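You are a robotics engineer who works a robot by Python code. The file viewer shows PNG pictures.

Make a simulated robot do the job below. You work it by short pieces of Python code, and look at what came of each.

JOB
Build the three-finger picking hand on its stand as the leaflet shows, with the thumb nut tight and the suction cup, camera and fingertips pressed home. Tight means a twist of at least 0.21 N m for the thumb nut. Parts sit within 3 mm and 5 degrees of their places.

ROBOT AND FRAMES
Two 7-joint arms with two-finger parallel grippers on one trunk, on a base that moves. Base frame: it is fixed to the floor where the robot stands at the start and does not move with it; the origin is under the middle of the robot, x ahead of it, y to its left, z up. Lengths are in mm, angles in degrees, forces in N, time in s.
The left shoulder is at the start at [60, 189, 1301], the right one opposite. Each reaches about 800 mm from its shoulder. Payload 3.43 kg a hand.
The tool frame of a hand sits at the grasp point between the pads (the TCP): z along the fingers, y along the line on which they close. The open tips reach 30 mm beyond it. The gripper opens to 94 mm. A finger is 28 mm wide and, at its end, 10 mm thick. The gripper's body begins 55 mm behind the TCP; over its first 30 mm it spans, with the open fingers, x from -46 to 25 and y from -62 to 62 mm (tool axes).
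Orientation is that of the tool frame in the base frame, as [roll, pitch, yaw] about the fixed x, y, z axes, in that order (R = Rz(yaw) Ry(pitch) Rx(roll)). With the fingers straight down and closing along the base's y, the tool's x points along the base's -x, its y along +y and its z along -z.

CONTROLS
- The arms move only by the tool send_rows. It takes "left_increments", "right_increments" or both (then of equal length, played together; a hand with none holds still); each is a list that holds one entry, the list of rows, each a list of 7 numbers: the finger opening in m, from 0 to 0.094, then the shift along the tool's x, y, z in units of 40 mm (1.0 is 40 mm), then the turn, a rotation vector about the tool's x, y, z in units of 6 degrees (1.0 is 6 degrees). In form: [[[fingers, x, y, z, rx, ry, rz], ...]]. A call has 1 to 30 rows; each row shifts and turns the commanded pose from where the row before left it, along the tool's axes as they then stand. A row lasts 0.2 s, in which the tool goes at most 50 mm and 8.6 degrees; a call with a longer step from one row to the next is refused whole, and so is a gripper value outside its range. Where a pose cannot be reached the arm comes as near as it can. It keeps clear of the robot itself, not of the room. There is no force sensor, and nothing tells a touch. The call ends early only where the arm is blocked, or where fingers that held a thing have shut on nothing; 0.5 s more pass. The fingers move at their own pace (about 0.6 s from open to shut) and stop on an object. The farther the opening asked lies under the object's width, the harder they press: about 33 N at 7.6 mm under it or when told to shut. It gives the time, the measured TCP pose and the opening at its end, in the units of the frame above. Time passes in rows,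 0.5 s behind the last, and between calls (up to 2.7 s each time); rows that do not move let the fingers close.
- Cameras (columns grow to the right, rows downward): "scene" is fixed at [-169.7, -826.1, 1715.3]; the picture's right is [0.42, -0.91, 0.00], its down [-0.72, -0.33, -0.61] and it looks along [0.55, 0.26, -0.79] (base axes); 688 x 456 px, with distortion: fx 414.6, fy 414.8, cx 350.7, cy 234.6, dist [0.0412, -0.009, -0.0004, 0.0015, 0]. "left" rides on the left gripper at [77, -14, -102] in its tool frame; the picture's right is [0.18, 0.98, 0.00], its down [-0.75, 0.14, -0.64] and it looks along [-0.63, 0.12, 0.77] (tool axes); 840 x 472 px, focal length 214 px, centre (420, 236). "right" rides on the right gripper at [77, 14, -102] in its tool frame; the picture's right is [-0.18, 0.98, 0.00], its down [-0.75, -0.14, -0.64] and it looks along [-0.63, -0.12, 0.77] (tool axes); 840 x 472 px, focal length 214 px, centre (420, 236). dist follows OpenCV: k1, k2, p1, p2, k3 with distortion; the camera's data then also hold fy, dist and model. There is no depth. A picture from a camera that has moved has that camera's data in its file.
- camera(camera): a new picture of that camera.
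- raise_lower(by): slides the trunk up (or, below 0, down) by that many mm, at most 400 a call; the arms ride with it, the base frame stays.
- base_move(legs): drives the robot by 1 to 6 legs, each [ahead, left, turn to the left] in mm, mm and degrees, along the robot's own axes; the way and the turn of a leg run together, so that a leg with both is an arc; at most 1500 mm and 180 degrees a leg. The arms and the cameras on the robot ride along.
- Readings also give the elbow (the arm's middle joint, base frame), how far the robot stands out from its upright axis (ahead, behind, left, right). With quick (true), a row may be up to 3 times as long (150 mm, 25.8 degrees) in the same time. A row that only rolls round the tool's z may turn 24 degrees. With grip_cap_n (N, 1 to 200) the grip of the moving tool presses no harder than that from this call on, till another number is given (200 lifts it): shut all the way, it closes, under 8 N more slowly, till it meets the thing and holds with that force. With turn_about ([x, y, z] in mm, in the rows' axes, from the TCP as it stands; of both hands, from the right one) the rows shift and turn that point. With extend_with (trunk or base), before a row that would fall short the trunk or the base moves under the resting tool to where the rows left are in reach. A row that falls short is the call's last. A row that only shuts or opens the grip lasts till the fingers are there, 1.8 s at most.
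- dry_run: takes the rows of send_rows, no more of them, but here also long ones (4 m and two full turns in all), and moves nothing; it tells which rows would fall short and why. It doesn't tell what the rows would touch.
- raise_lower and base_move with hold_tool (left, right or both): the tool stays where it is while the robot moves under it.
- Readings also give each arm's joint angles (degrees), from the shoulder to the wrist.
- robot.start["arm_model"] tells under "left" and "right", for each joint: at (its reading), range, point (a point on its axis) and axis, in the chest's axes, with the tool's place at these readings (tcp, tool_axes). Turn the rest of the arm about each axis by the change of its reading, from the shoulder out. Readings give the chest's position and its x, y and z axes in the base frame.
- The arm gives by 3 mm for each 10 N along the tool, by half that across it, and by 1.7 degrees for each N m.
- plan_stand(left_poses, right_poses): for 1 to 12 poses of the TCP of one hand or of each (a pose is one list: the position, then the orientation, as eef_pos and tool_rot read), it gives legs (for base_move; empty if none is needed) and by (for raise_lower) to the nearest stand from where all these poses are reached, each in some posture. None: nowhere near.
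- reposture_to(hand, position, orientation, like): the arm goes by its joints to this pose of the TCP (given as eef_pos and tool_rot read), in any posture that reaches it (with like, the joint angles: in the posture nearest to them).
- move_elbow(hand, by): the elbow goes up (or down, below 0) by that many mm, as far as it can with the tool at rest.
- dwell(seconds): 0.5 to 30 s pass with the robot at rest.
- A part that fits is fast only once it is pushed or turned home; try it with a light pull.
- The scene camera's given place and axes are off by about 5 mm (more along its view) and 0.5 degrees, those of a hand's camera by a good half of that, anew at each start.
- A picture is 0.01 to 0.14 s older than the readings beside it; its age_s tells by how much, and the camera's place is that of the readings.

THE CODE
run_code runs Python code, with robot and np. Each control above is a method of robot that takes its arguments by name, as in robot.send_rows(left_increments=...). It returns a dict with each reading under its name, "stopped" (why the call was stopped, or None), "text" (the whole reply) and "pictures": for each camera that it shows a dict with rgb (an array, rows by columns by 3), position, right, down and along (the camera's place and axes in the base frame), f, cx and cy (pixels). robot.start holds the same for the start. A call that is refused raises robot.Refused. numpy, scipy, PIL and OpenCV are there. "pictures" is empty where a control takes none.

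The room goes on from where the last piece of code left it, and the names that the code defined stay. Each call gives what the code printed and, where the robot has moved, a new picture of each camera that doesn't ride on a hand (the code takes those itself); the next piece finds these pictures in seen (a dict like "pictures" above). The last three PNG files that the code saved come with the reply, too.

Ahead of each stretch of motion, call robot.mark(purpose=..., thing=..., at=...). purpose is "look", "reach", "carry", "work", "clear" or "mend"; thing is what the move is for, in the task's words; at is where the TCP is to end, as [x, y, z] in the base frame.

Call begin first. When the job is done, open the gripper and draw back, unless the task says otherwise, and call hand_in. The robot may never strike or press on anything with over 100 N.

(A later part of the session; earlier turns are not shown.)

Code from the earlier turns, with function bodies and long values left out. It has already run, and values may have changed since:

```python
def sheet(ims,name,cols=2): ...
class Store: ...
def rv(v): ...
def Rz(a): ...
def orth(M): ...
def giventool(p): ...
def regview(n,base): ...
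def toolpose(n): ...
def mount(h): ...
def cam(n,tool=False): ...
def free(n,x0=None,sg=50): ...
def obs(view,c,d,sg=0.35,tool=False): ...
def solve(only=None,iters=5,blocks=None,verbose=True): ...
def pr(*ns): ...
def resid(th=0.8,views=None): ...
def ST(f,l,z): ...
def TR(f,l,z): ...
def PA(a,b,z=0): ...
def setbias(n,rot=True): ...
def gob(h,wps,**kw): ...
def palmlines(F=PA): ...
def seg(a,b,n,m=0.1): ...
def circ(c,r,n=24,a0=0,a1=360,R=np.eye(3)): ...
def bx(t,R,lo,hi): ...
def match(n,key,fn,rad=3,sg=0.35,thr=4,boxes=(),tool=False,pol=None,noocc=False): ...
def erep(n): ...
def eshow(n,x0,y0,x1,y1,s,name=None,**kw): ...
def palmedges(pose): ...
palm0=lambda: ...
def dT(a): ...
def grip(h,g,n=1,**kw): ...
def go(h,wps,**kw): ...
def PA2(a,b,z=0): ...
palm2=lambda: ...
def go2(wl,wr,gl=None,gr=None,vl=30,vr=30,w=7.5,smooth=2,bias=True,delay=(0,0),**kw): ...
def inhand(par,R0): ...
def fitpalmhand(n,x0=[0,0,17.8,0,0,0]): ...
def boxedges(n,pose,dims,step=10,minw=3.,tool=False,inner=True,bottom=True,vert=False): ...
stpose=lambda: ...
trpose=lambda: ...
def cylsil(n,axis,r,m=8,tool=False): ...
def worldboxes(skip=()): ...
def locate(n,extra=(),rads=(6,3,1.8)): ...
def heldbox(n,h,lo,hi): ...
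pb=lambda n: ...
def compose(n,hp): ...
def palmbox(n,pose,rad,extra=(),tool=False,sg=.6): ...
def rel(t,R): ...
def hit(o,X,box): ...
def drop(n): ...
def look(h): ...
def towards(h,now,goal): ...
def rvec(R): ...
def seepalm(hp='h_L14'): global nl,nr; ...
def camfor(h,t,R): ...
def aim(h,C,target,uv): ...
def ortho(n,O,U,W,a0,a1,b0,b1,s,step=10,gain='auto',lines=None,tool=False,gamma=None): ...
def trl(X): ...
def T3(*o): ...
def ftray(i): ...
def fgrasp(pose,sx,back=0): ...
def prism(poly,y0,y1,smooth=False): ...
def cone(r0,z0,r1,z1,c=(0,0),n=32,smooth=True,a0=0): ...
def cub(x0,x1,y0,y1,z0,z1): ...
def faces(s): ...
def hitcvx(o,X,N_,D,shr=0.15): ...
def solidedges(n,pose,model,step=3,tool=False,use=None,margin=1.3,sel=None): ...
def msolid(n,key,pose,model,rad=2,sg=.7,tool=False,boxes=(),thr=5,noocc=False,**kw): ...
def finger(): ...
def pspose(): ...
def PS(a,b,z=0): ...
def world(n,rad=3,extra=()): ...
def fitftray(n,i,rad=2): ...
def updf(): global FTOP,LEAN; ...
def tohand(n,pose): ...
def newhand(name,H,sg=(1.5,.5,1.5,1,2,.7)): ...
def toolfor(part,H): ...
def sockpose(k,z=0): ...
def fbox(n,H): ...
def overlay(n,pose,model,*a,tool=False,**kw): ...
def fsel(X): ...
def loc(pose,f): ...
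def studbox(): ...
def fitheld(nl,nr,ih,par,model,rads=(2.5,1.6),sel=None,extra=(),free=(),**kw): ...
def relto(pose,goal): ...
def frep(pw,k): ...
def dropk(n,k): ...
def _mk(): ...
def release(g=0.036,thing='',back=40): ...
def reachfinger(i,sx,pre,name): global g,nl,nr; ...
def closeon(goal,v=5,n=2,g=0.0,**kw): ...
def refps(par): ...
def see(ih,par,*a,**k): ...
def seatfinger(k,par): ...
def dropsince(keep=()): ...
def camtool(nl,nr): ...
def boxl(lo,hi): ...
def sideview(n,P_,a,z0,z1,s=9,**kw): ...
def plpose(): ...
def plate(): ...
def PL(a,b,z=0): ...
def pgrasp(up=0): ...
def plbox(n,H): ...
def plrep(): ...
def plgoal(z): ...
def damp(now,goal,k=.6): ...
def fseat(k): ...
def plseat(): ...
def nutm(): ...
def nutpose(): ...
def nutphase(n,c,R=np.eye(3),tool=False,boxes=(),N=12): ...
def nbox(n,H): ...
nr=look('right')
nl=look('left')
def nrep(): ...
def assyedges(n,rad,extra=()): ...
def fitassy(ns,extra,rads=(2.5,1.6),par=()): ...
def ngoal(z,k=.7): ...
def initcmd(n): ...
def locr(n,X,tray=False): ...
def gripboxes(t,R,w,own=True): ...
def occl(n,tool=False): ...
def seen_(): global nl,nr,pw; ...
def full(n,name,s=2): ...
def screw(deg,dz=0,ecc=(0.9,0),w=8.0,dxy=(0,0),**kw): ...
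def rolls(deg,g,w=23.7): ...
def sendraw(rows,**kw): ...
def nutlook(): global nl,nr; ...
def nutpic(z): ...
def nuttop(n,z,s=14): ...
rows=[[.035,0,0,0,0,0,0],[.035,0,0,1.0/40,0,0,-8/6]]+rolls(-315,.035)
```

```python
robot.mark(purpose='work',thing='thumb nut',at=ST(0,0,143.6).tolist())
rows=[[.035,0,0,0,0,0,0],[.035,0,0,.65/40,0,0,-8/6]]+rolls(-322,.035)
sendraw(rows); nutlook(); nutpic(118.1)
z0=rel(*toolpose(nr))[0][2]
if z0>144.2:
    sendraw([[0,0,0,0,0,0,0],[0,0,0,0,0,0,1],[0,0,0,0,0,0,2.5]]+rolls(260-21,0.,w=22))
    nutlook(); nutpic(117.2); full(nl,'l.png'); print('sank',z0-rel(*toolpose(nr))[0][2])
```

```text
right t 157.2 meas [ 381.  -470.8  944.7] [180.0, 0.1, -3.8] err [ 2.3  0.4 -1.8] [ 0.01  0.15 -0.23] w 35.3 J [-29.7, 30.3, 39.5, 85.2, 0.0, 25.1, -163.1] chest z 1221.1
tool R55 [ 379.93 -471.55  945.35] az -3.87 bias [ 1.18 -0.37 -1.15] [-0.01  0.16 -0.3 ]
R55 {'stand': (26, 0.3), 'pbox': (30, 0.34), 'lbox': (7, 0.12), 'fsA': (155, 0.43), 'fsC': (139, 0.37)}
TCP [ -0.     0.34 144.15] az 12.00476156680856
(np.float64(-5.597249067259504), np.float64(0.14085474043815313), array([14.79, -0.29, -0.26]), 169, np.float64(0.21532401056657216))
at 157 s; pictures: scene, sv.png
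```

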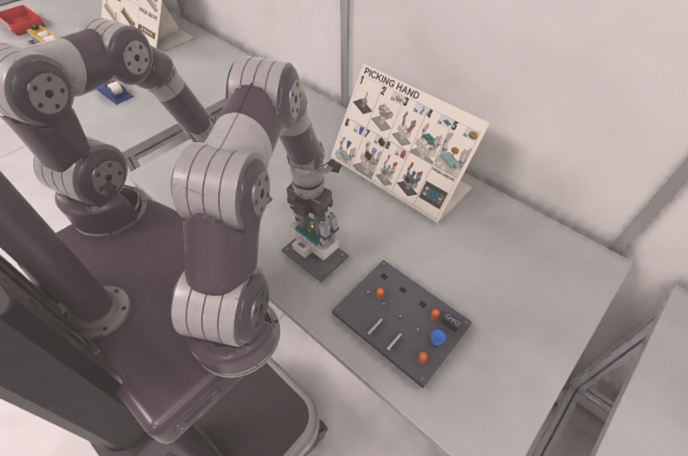

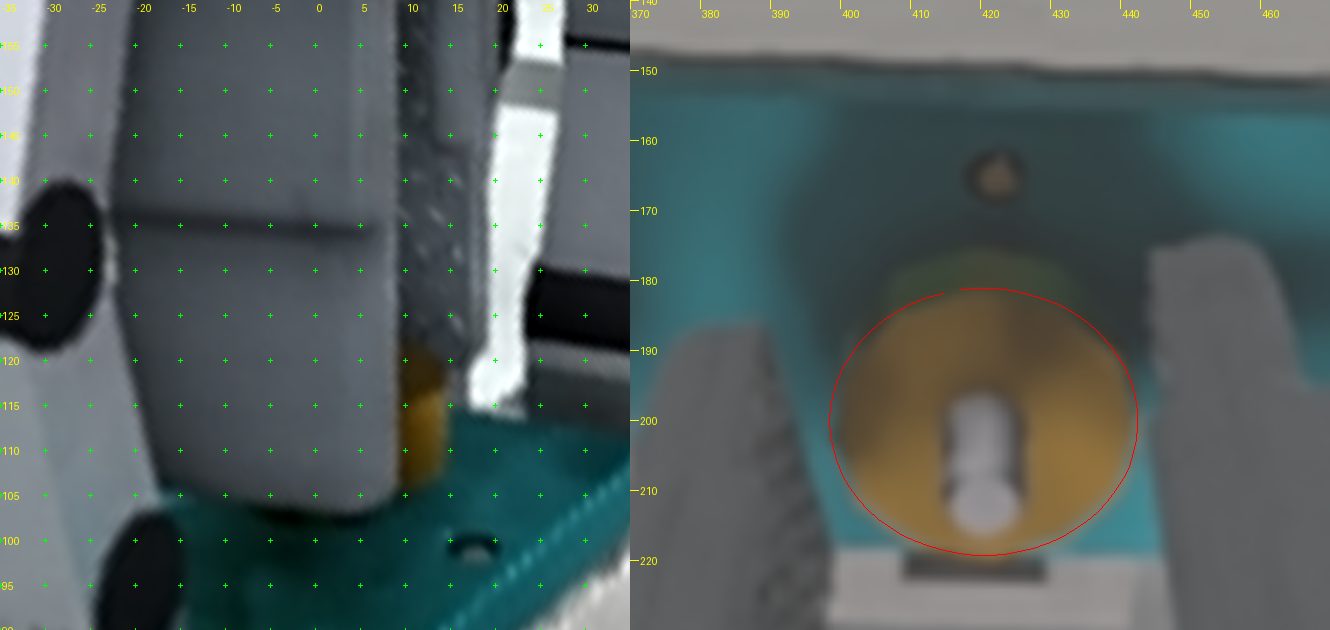

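```python
robot.mark(purpose='work',thing='thumb nut',at=ST(0,0,143.3).tolist())
sendraw([[0,0,0,0,0,0,0],[0,0,0,0,0,0,1],[0,0,0,0,0,0,2.5]]+rolls(260-21,0.,w=22))
nutlook(); nutpic(117.2); full(nl,'l.png'); print('sank',z0-rel(*toolpose(nr))[0][2])
sheet([nuttop(nr,117.2),sideview(nl,ST(0,0,0),22,95,130,s=16,gamma=.55)],'t.png')
```

```text
right t 161.2 meas [ 380.7 -473.2  944.3] [180.0, -0.1, 96.1] err [ 2.  -2.  -2.2] [ 0.1   0.06 -0.33] w 28.8 J [-29.6, 30.4, 39.2, 85.7, 0.3, 24.6, 96.6] chest z 1221.0
tool R56 [ 379.88 -472.5   944.31] az 96.06 bias [ 1.13 -1.32 -2.19] [ 0.16  0.02 -0.37]
R56 {'stand': (15, 0.19), 'pbox': (12, 0.24), 'lbox': (16, 0.27), 'palm': (14, 0.13), 'fsA': (56, 0.52), 'fsC': (128, 0.59)}
TCP [  0.21  -0.59 143.1 ] az 111.93035734676624
(np.float64(-4.327486254527825), np.float64(0.16307948368187475), array([14.69,  0.01, -0.11]), 90, np.float64(0.25487937370645025))
sank 1.0431203191027407
at 161 s; pictures: scene, sv.png, l.png, t.png
```

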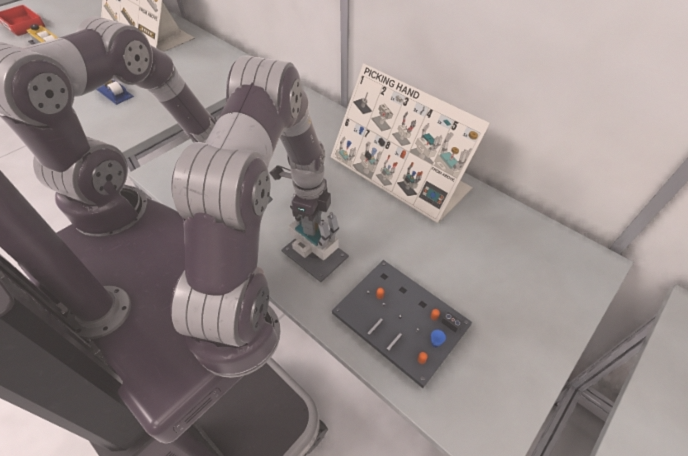

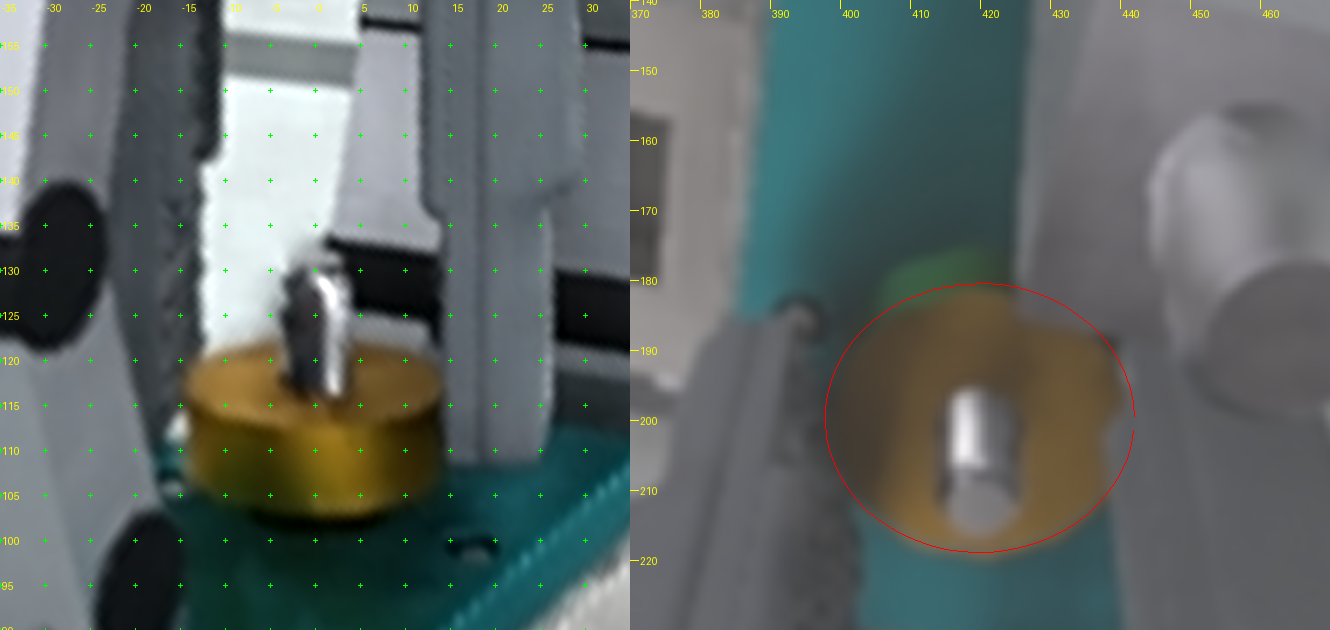

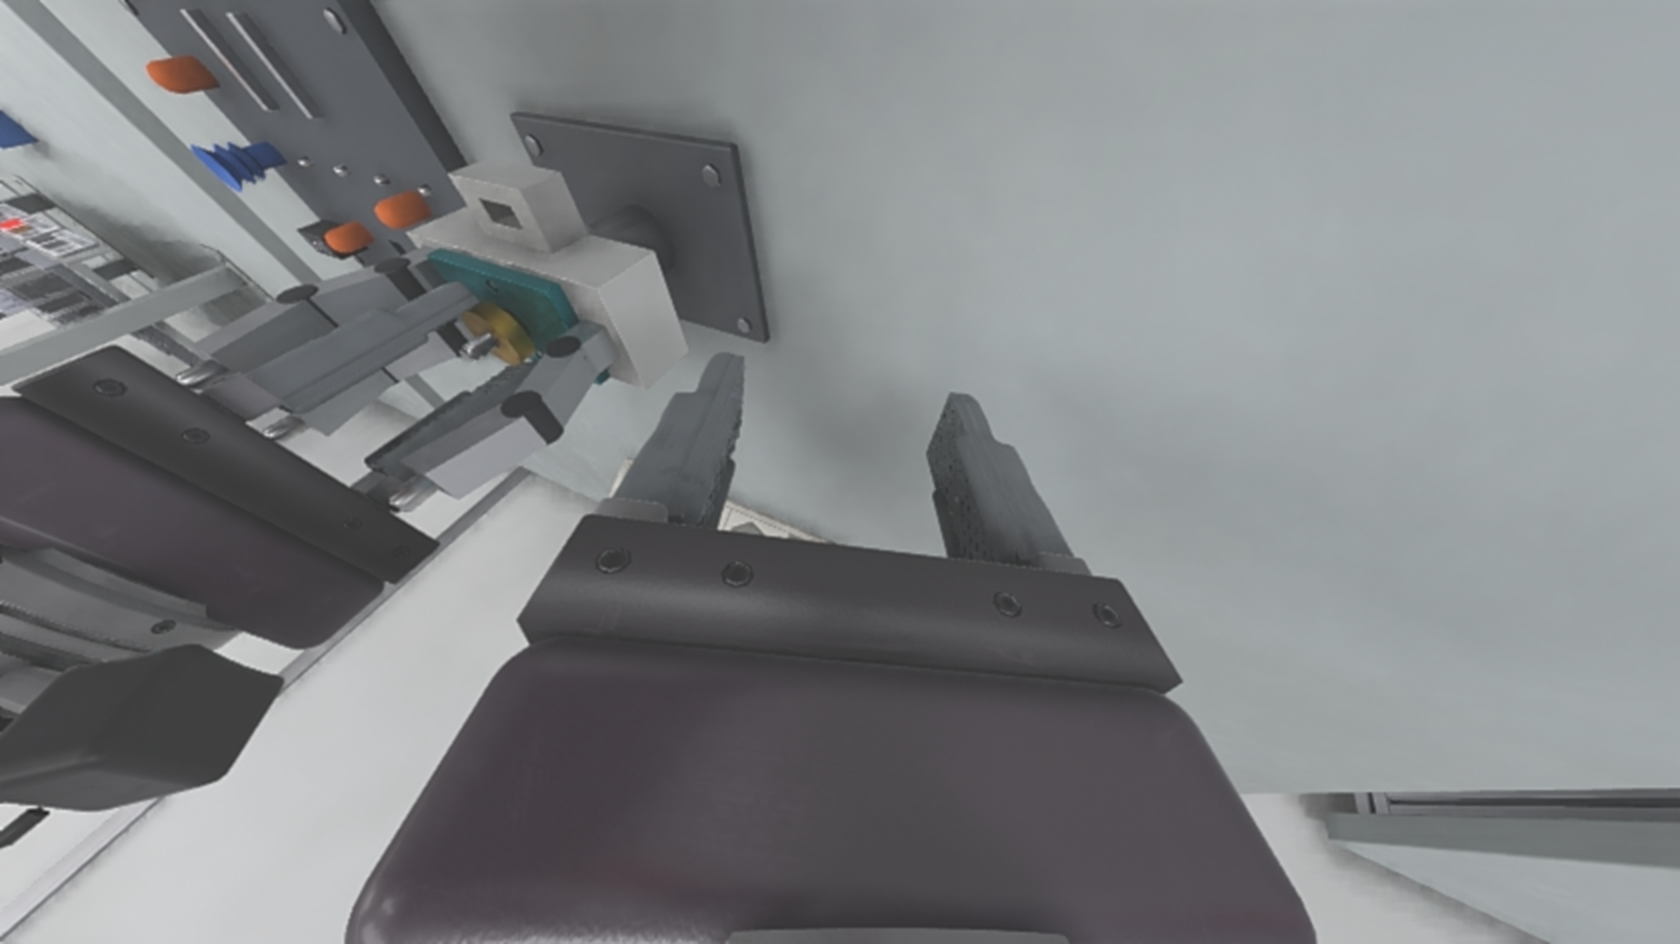

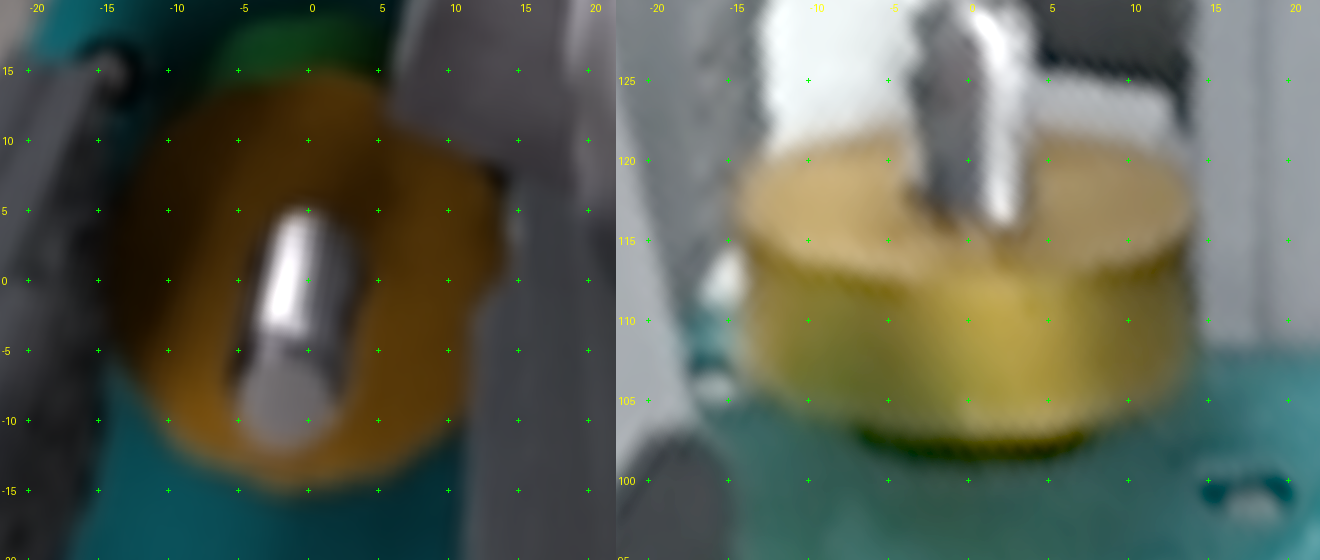

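```python
robot.mark(purpose='work',thing='thumb nut',at=ST(0,0,143).tolist())
z1=rel(*toolpose(nr))[0][2]
sendraw(rolls(70,0.,w=12))
nutlook(); nutpic(117.0); full(nl,'l.png'); print('sank',z1-rel(*toolpose(nr))[0][2])
sheet([nuttop(nr,117.0),sideview(nl,ST(0,0,0),22,95,130,s=16,gamma=.55)],'t.png')
```

```text
right t 162.8 meas [ 380.4 -473.   944.2] [-180.0, 0.0, 26.2] err [ 1.7 -1.8 -2.3] [-0.    0.05 -0.23] w 28.8 J [-29.7, 30.5, 39.0, 86.0, -0.1, 24.4, 166.9] chest z 1221.0
tool R57 [ 379.4  -472.05  944.18] az 26.22 bias [ 0.65 -0.86 -2.33] [-0.02 -0.02 -0.2 ]
R57 {'stand': (22, 0.3), 'pbox': (32, 0.23), 'lbox': (1, 0.03), 'fsA': (61, 0.5), 'fsC': (157, 0.41)}
TCP [ -0.38  -0.28 142.97] az 42.09635234398612
(np.float64(-6.387092905866417), np.float64(0.1499791298263677), array([14.97,  0.  , -0.03]), 122, np.float64(0.12306118594383535))
sank 0.13415691655688988
at 163 s; pictures: scene, sv.png, l.png, t.png
```

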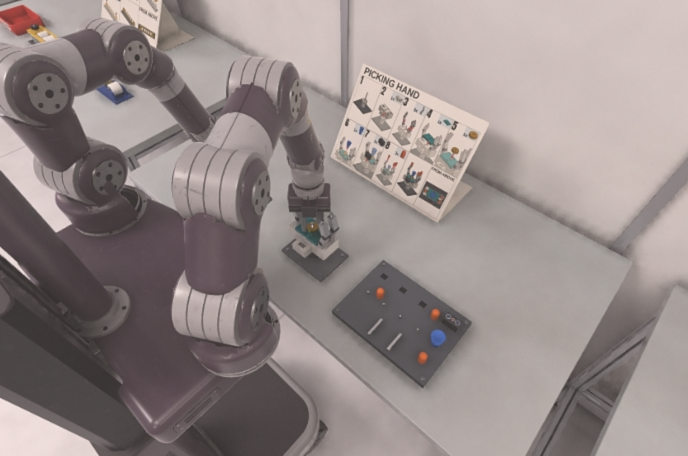

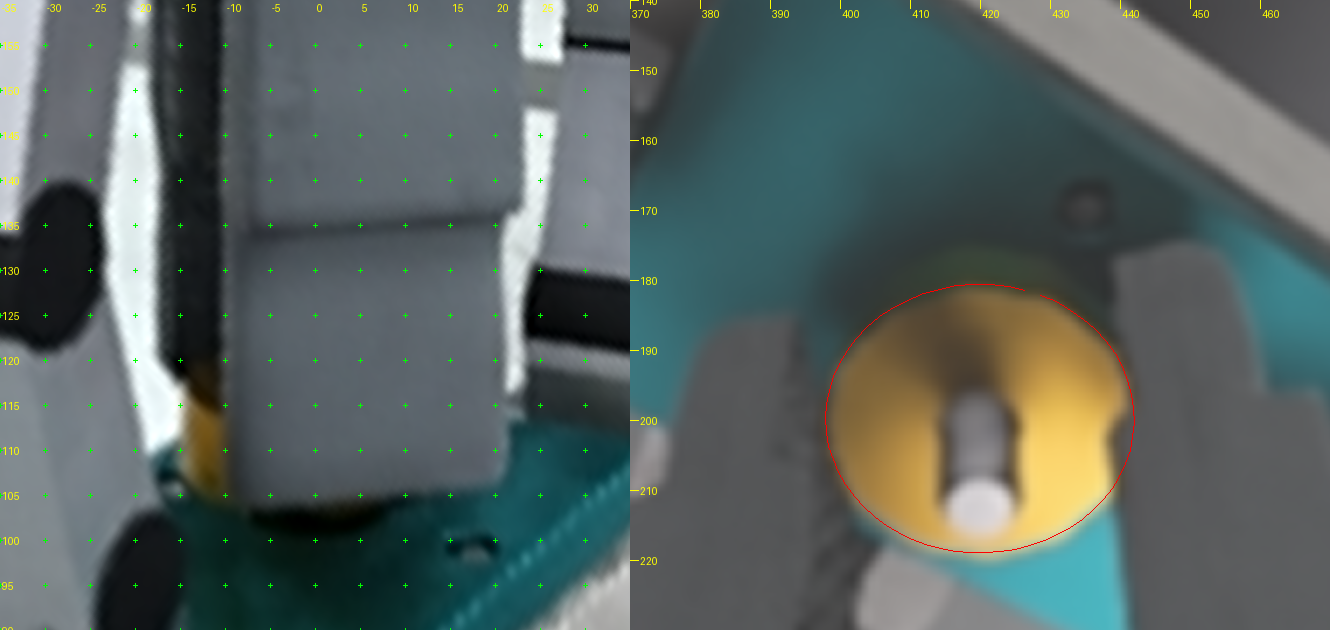

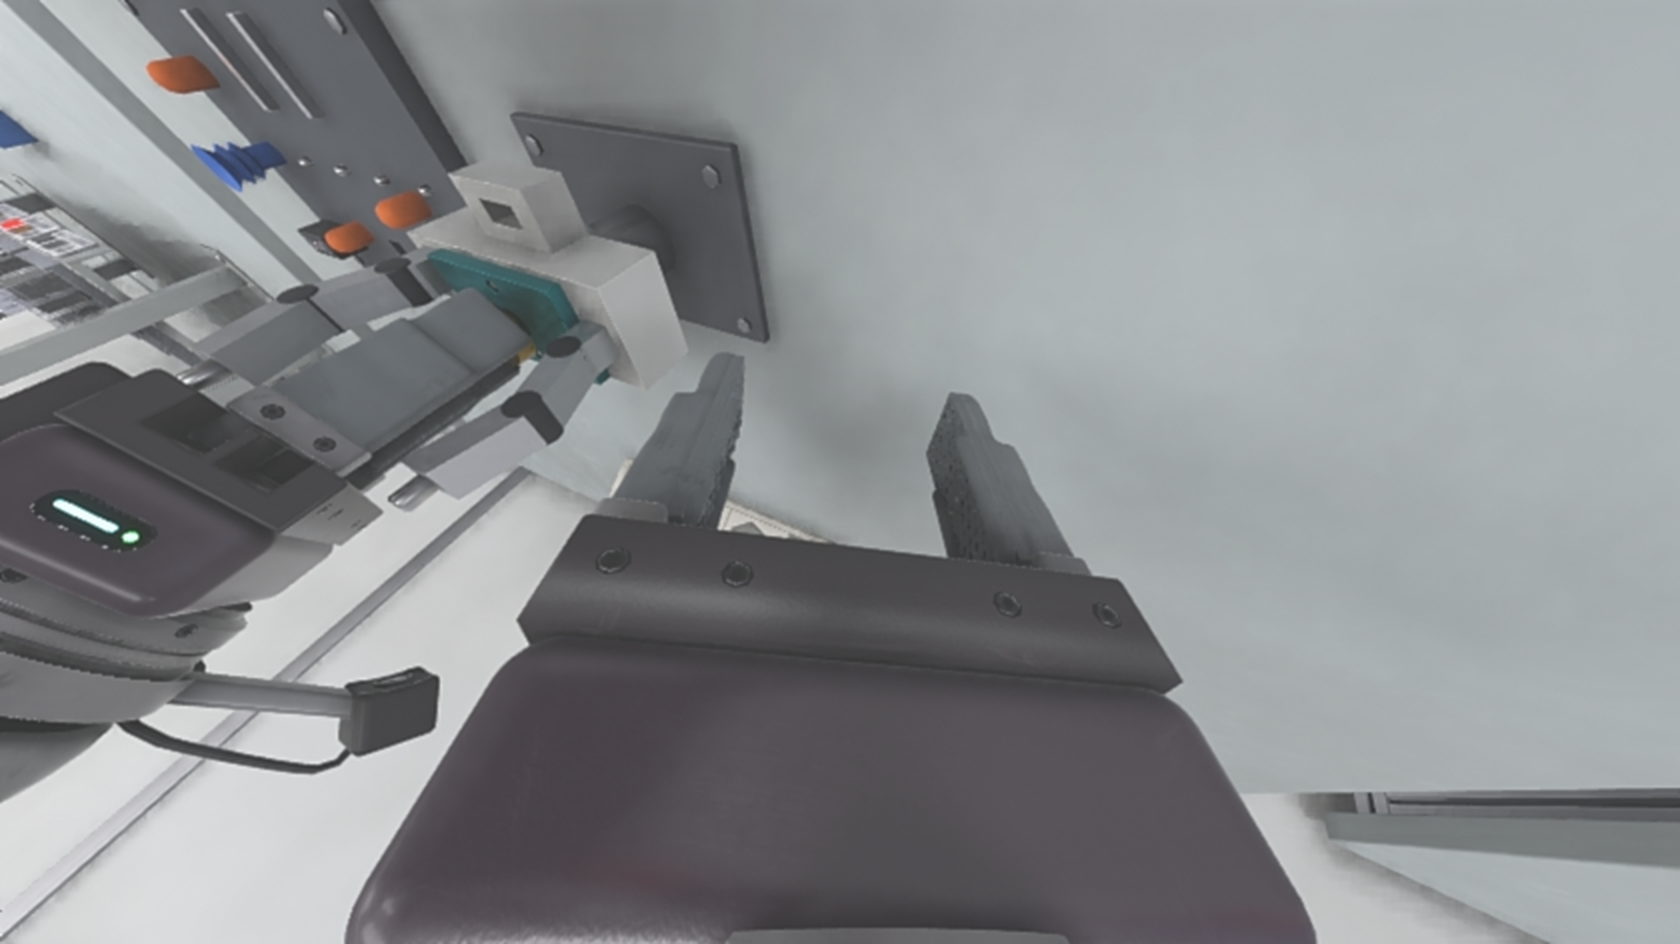

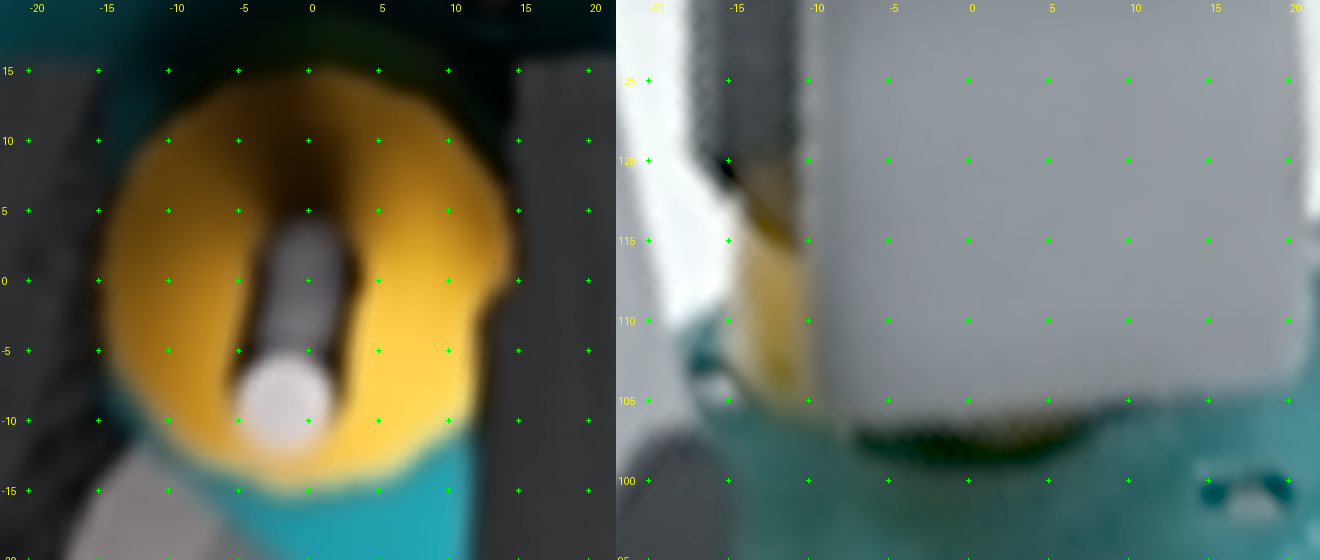

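```python
robot.mark(purpose='work',thing='thumb nut',at=ST(0,0,143.5).tolist())
rows=[[.035,0,0,0,0,0,0]]+rolls(-202,.035)+[[.035,0,0,.75/40,0,0,-8/6]]
sendraw(rows); nutlook(); nutpic(117.0)
z0=rel(*toolpose(nr))[0][2]; full(nl,'l.png')
```

```text
right t 165.8 meas [ 379.9 -471.3  944.1] [179.8, 0.0, -123.8] err [ 1.2 -0.1 -1.7] [ 0.11  0.22 -0.23] w 34.6 J [-29.6, 30.8, 38.3, 86.2, 0.1, 24.7, -43.3] chest z 1221.1
tool R58 [ 379.89 -471.96  945.28] az -123.8 bias [ 1.15 -0.78 -0.47] [ 0.13  0.04 -0.23]
R58 {'stand': (14, 0.2), 'pbox': (11, 0.45), 'lbox': (18, 0.27), 'palm': (14, 0.21), 'fsA': (38, 0.48), 'fsB': (143, 0.64), 'fsC': (28, 0.39)}
TCP [  0.07  -0.06 144.07] az 252.07361622909613
(np.float64(-5.190360547985849), np.float64(0.17029804429338896), array([14.88, -0.35,  0.07]), 171, np.float64(0.09698226449015722))
at 166 s; pictures: scene, sv.png, l.png
```

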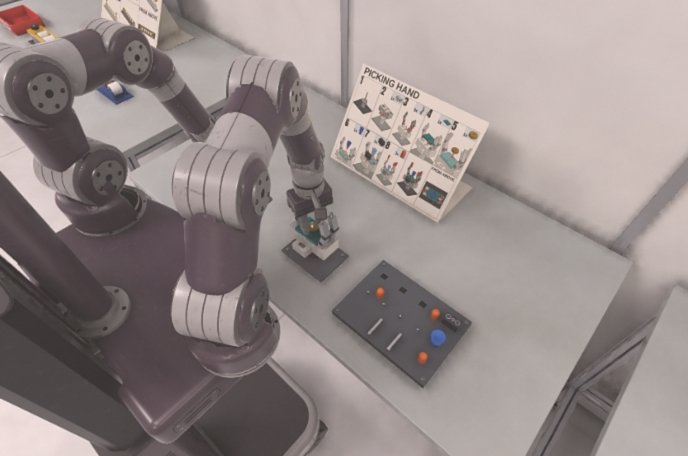

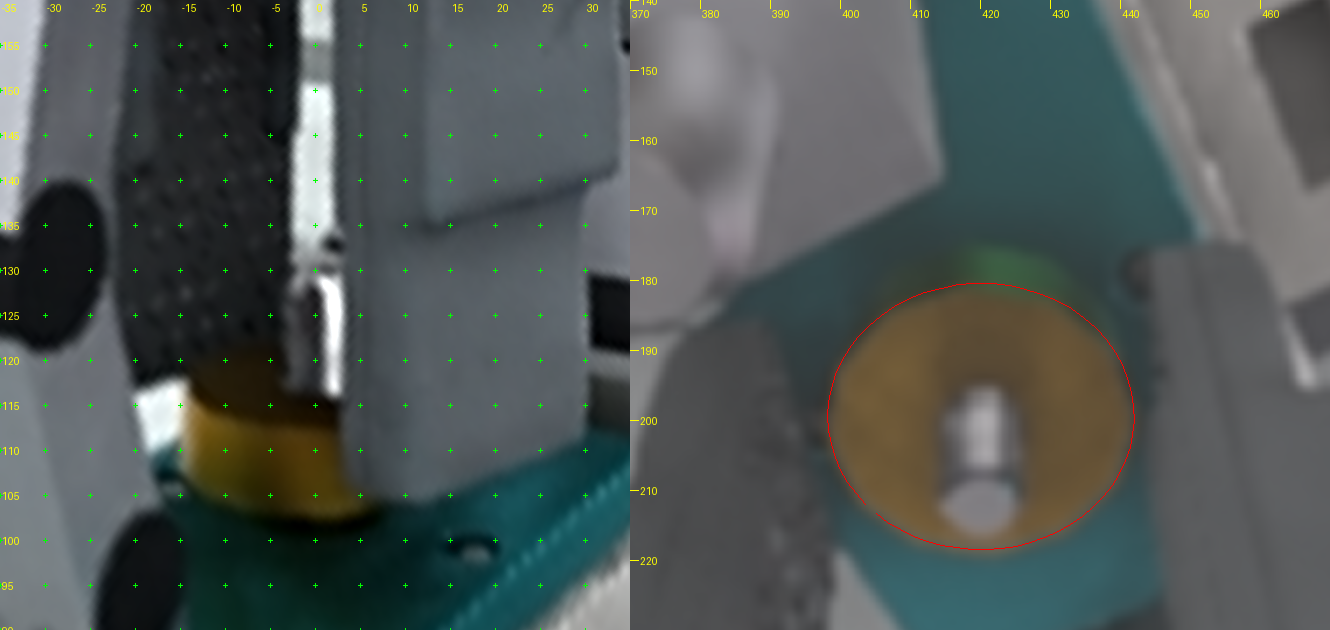

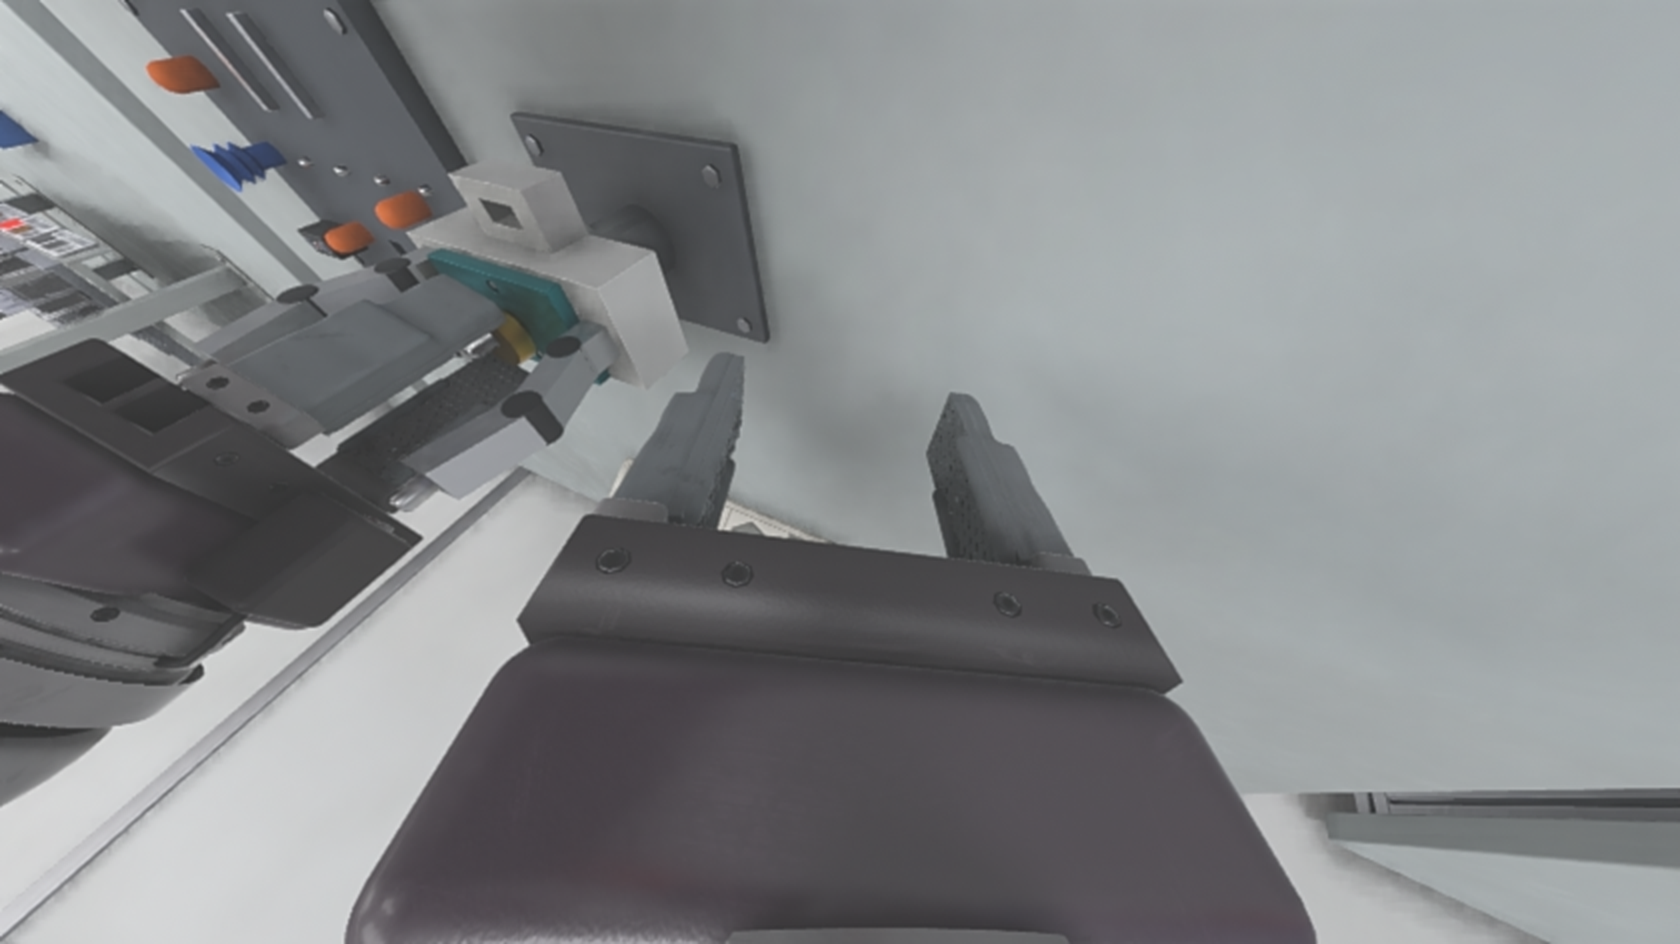

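```python
robot.mark(purpose='work',thing='thumb nut',at=ST(0,0,143.5).tolist())
sendraw([[.035,0,0,.5/40,0,0,0],[0,0,0,0,0,0,0],[0,0,0,0,0,0,0]]+rolls(40,0.,w=10),grip_cap_n=16)
nutlook(); nutpic(117.0); z1=rel(*toolpose(nr))[0][2]
sheet([nuttop(nr,117.0),sideview(nl,ST(0,0,0),22,95,130,s=16,gamma=.55)],'t.png')
```

```text
right t 168.1 meas [ 381.5 -470.9  944.8] [180.0, 0.0, -163.7] err [ 2.8  0.3 -0.5] [-0.    0.05 -0.13] w 27.2 J [-29.6, 30.9, 38.2, 86.2, 0.3, 24.5, -3.6] chest z 1221.1
tool R59 [ 380.14 -471.85  944.78] az -163.62 bias [ 1.39 -0.67 -0.48] [ 0.23  0.01 -0.05]
R59 {'stand': (26, 0.2), 'pbox': (33, 0.69), 'lbox': (19, 0.43), 'palm': (14, 0.23), 'fsA': (58, 0.54), 'fsB': (188, 0.53), 'fsC': (32, 0.28)}
TCP [  0.28   0.11 143.57] az 212.2489642978505
(np.float64(-4.66709602803757), np.float64(0.11181663399598595), array([15.06, -0.16,  0.51]), 96, np.float64(0.33454987641326017))
at 168 s; pictures: scene, sv.png, t.png
```

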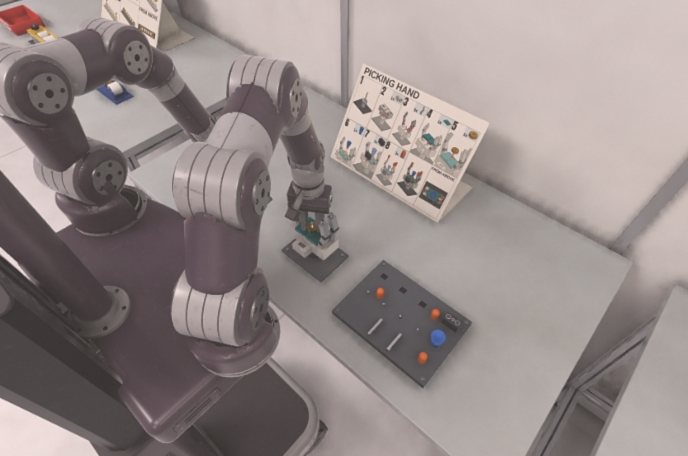

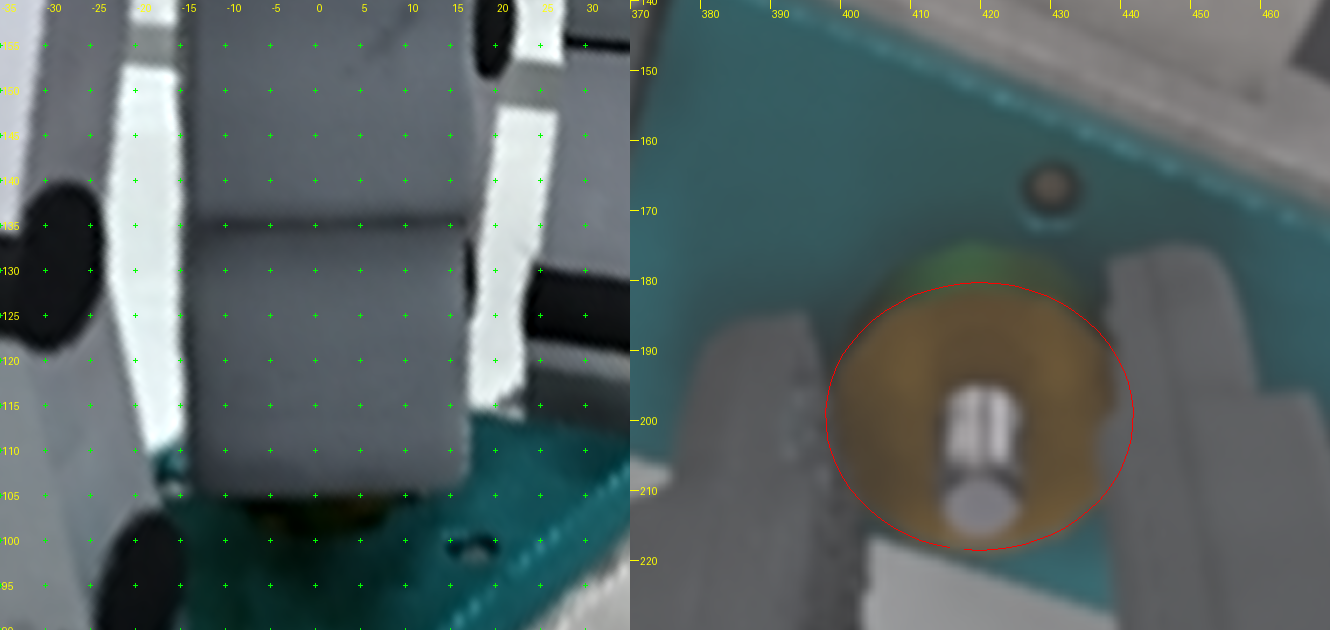

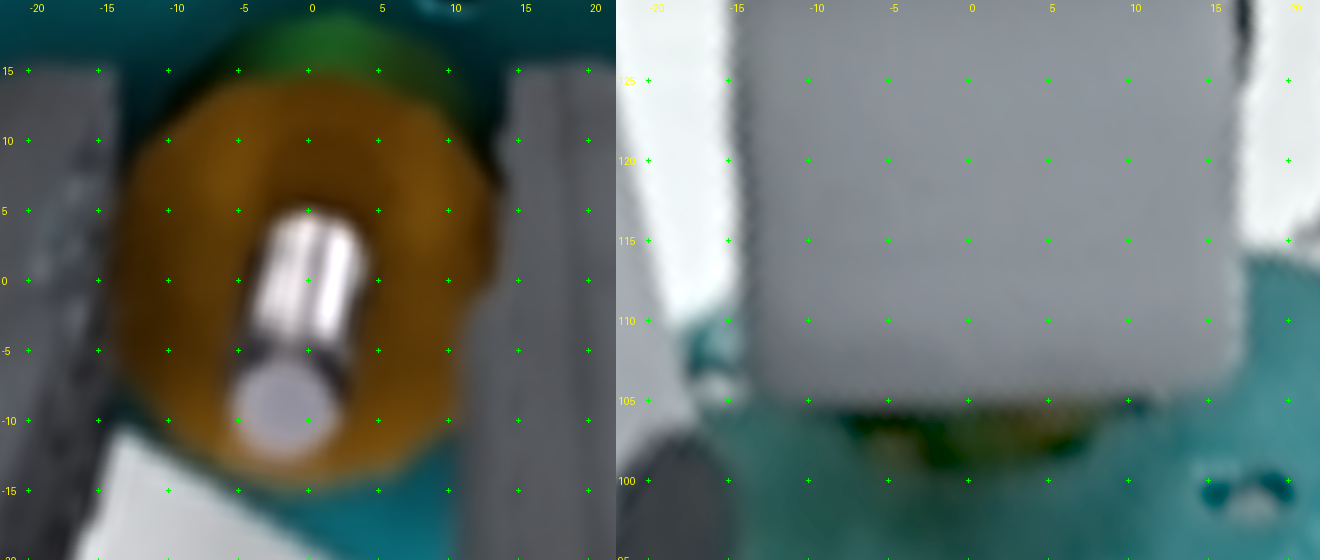

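```python
robot.mark(purpose='work',thing='thumb nut',at=ST(0,0,143.4).tolist())
sendraw(rolls(45,0.,w=10))
nutlook(); nutpic(116.9); print('sank',z1-rel(*toolpose(nr))[0][2])
sheet([nuttop(nr,116.9),sideview(nl,ST(0,0,0),22,95,130,s=16,gamma=.55)],'t.png')
```

```text
right t 169.6 meas [ 381.4 -471.1  944.6] [179.8, 0.1, 150.9] err [ 2.7  0.1 -0.7] [ 0.13 -0.13 -0.53] w 27.2 J [-29.7, 31.0, 38.1, 86.4, 0.0, 24.4, 42.2] chest z 1221.5
tool R60 [ 380.19 -472.13  944.29] az 150.86 bias [ 1.44 -0.95 -0.96] [ 0.   -0.01 -0.57]
R60 {'stand': (26, 0.14), 'pbox': (38, 0.6), 'lbox': (20, 0.54), 'palm': (14, 0.18), 'fsB': (129, 0.43), 'fsC': (175, 0.47)}
TCP [  0.4   -0.15 143.08] az 166.7276834481932
(np.float64(-6.036949849338026), np.float64(0.17724651890742443), array([15.15, -0.23, -0.53]), 85, np.float64(0.3275581867365927))
sank 0.485041162282414
at 170 s; pictures: scene, sv.png, t.png
```

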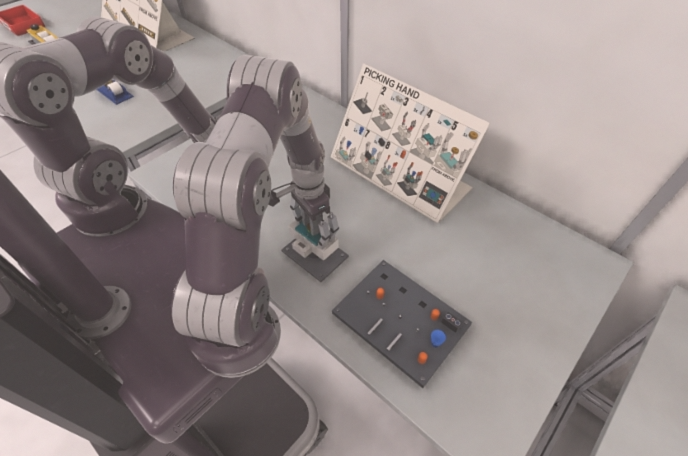

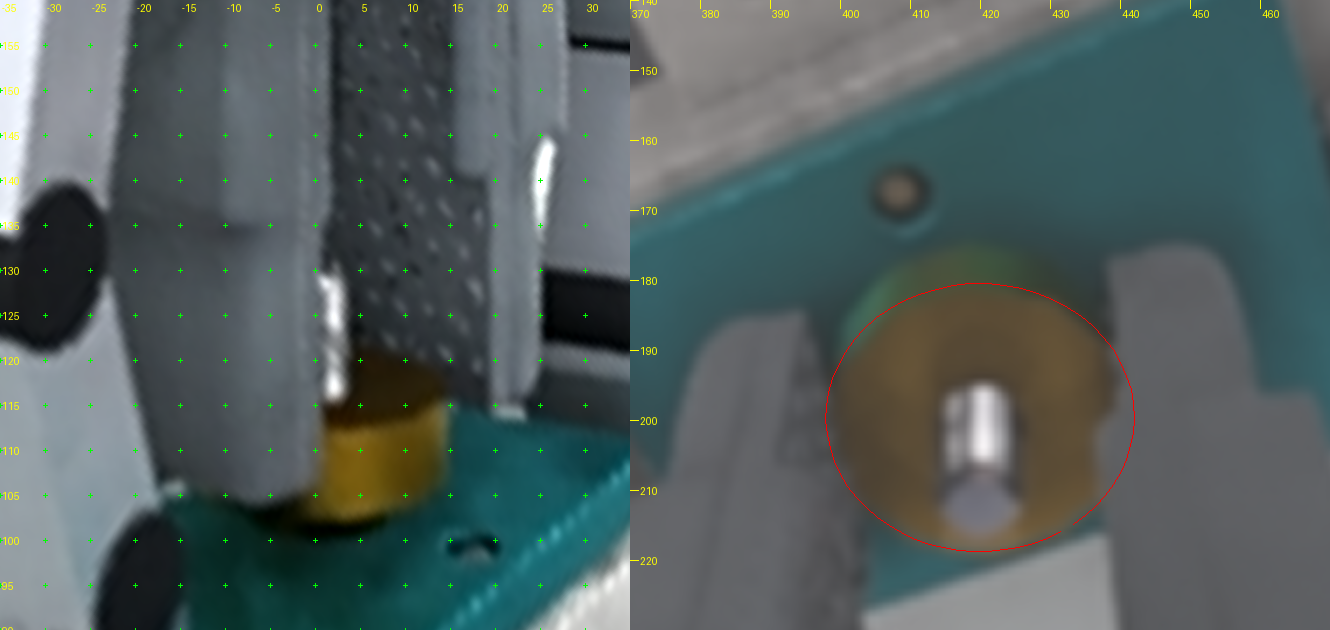

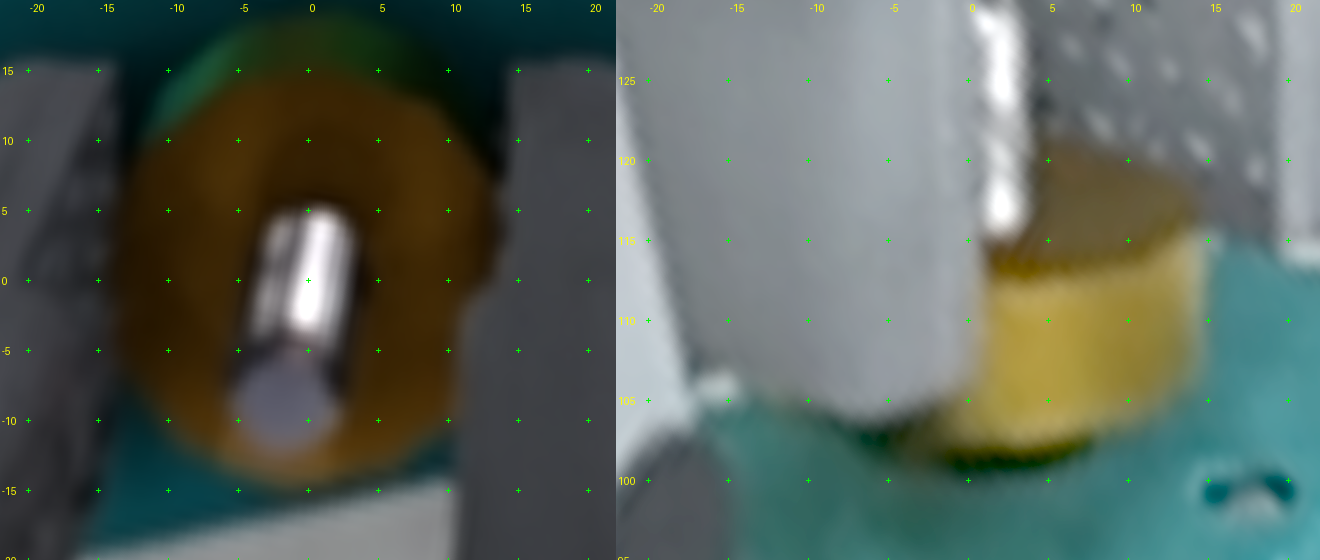

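```python
robot.mark(purpose='work',thing='thumb nut',at=ST(0,0,143).tolist())
sendraw(rolls(50,0.,w=10))
nutlook(); nutpic(116.8); print('sank',z1-rel(*toolpose(nr))[0][2])
sheet([nuttop(nr,116.8),sideview(nl,ST(0,0,0),22,95,130,s=16,gamma=.55)],'t.png')
```

```text
right t 170.9 meas [ 381.  -471.2  944.5] [179.7, 0.3, 101.1] err [ 2.3 -0.  -0.8] [-0.24 -0.3  -0.33] w 27.2 J [-29.8, 30.8, 38.2, 86.6, -0.5, 24.0, 92.7] chest z 1221.5
tool R61 [ 379.84 -472.39  944.17] az 100.99 bias [ 1.1  -1.21 -1.09] [-0.15 -0.21 -0.43]
R61 {'stand': (16, 0.17), 'pbox': (13, 0.24), 'lbox': (17, 0.27), 'palm': (14, 0.11), 'fsA': (49, 0.38), 'fsC': (130, 0.58)}
TCP [  0.14  -0.49 142.96] az 116.86499638889939
(np.float64(-6.776281973740747), np.float64(0.19352780307839385), array([14.88,  0.31,  0.04]), 102, np.float64(0.2139871799925182))
sank 0.6099309693282748
at 171 s; pictures: scene, sv.png, t.png
```

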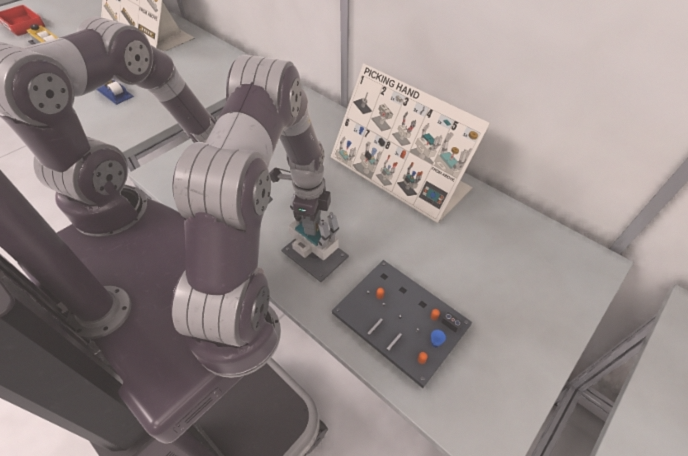

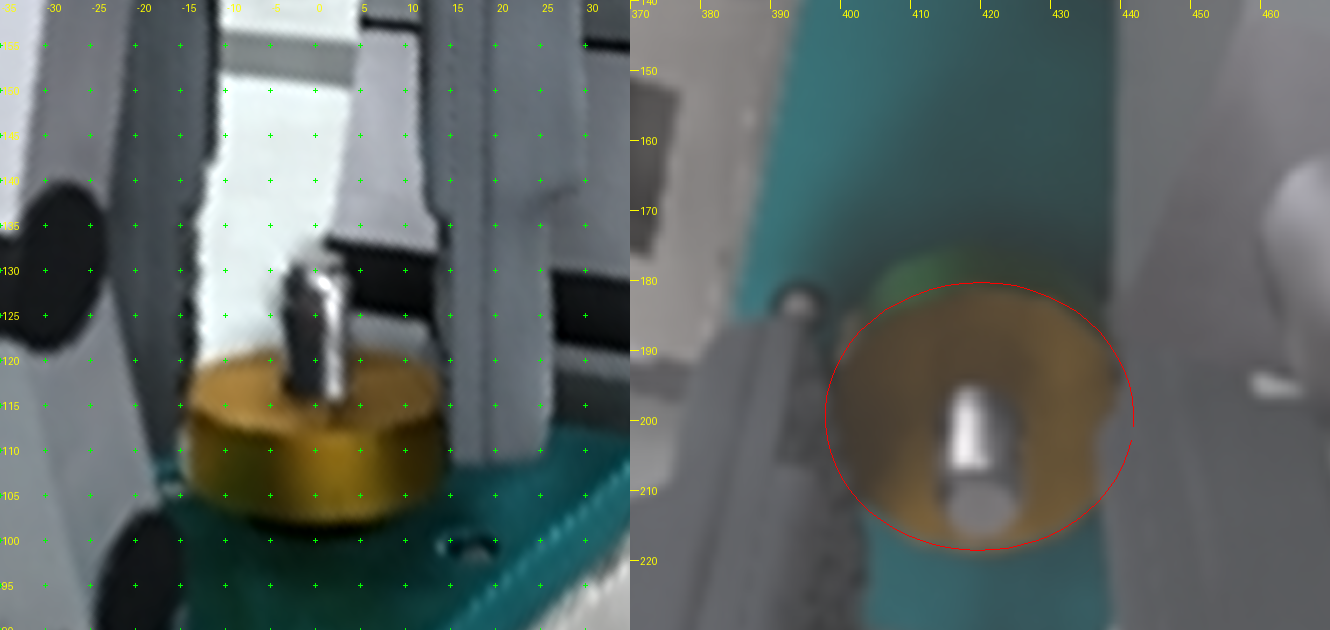

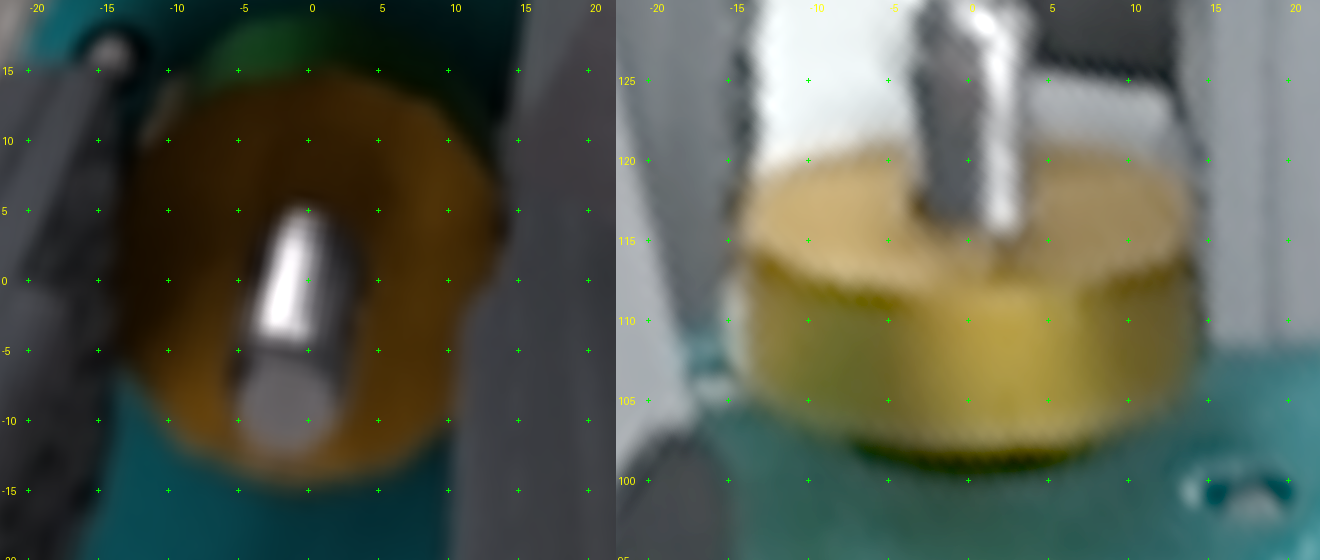

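```python
robot.mark(purpose='work',thing='thumb nut',at=ST(0,0,143).tolist())
sendraw(rolls(40,0.,w=10))
nutlook(); nutpic(116.5); print('sank',z1-rel(*toolpose(nr))[0][2])
sheet([nuttop(nr,116.5),sideview(nl,ST(0,0,0),22,95,130,s=16,gamma=.55)],'t.png')
```

```text
right t 172.7 meas [ 381.2 -470.6  945. ] [-179.9, -0.2, 61.3] err [ 2.5  0.6 -0.3] [ 0.22  0.04 -0.13] w 29.3 J [-29.6, 31.0, 38.0, 86.5, 0.4, 24.2, 131.4] chest z 1220.6
tool R62 [ 379.78 -471.65  944.37] az 61.23 bias [ 1.04 -0.47 -0.89] [ 0.19  0.   -0.19]
R62 {'stand': (24, 0.31), 'pbox': (22, 0.35), 'fsB': (60, 0.45), 'fsC': (144, 0.56)}
TCP [ -0.12   0.21 143.16] az 77.10579795391843
(np.float64(-12.772442827833594), np.float64(0.1768033409689513), array([14.94, -0.55, -0.03]), 126, np.float64(0.212076430778639))
sank 0.4077723237359123
at 173 s; pictures: scene, sv.png, t.png
```

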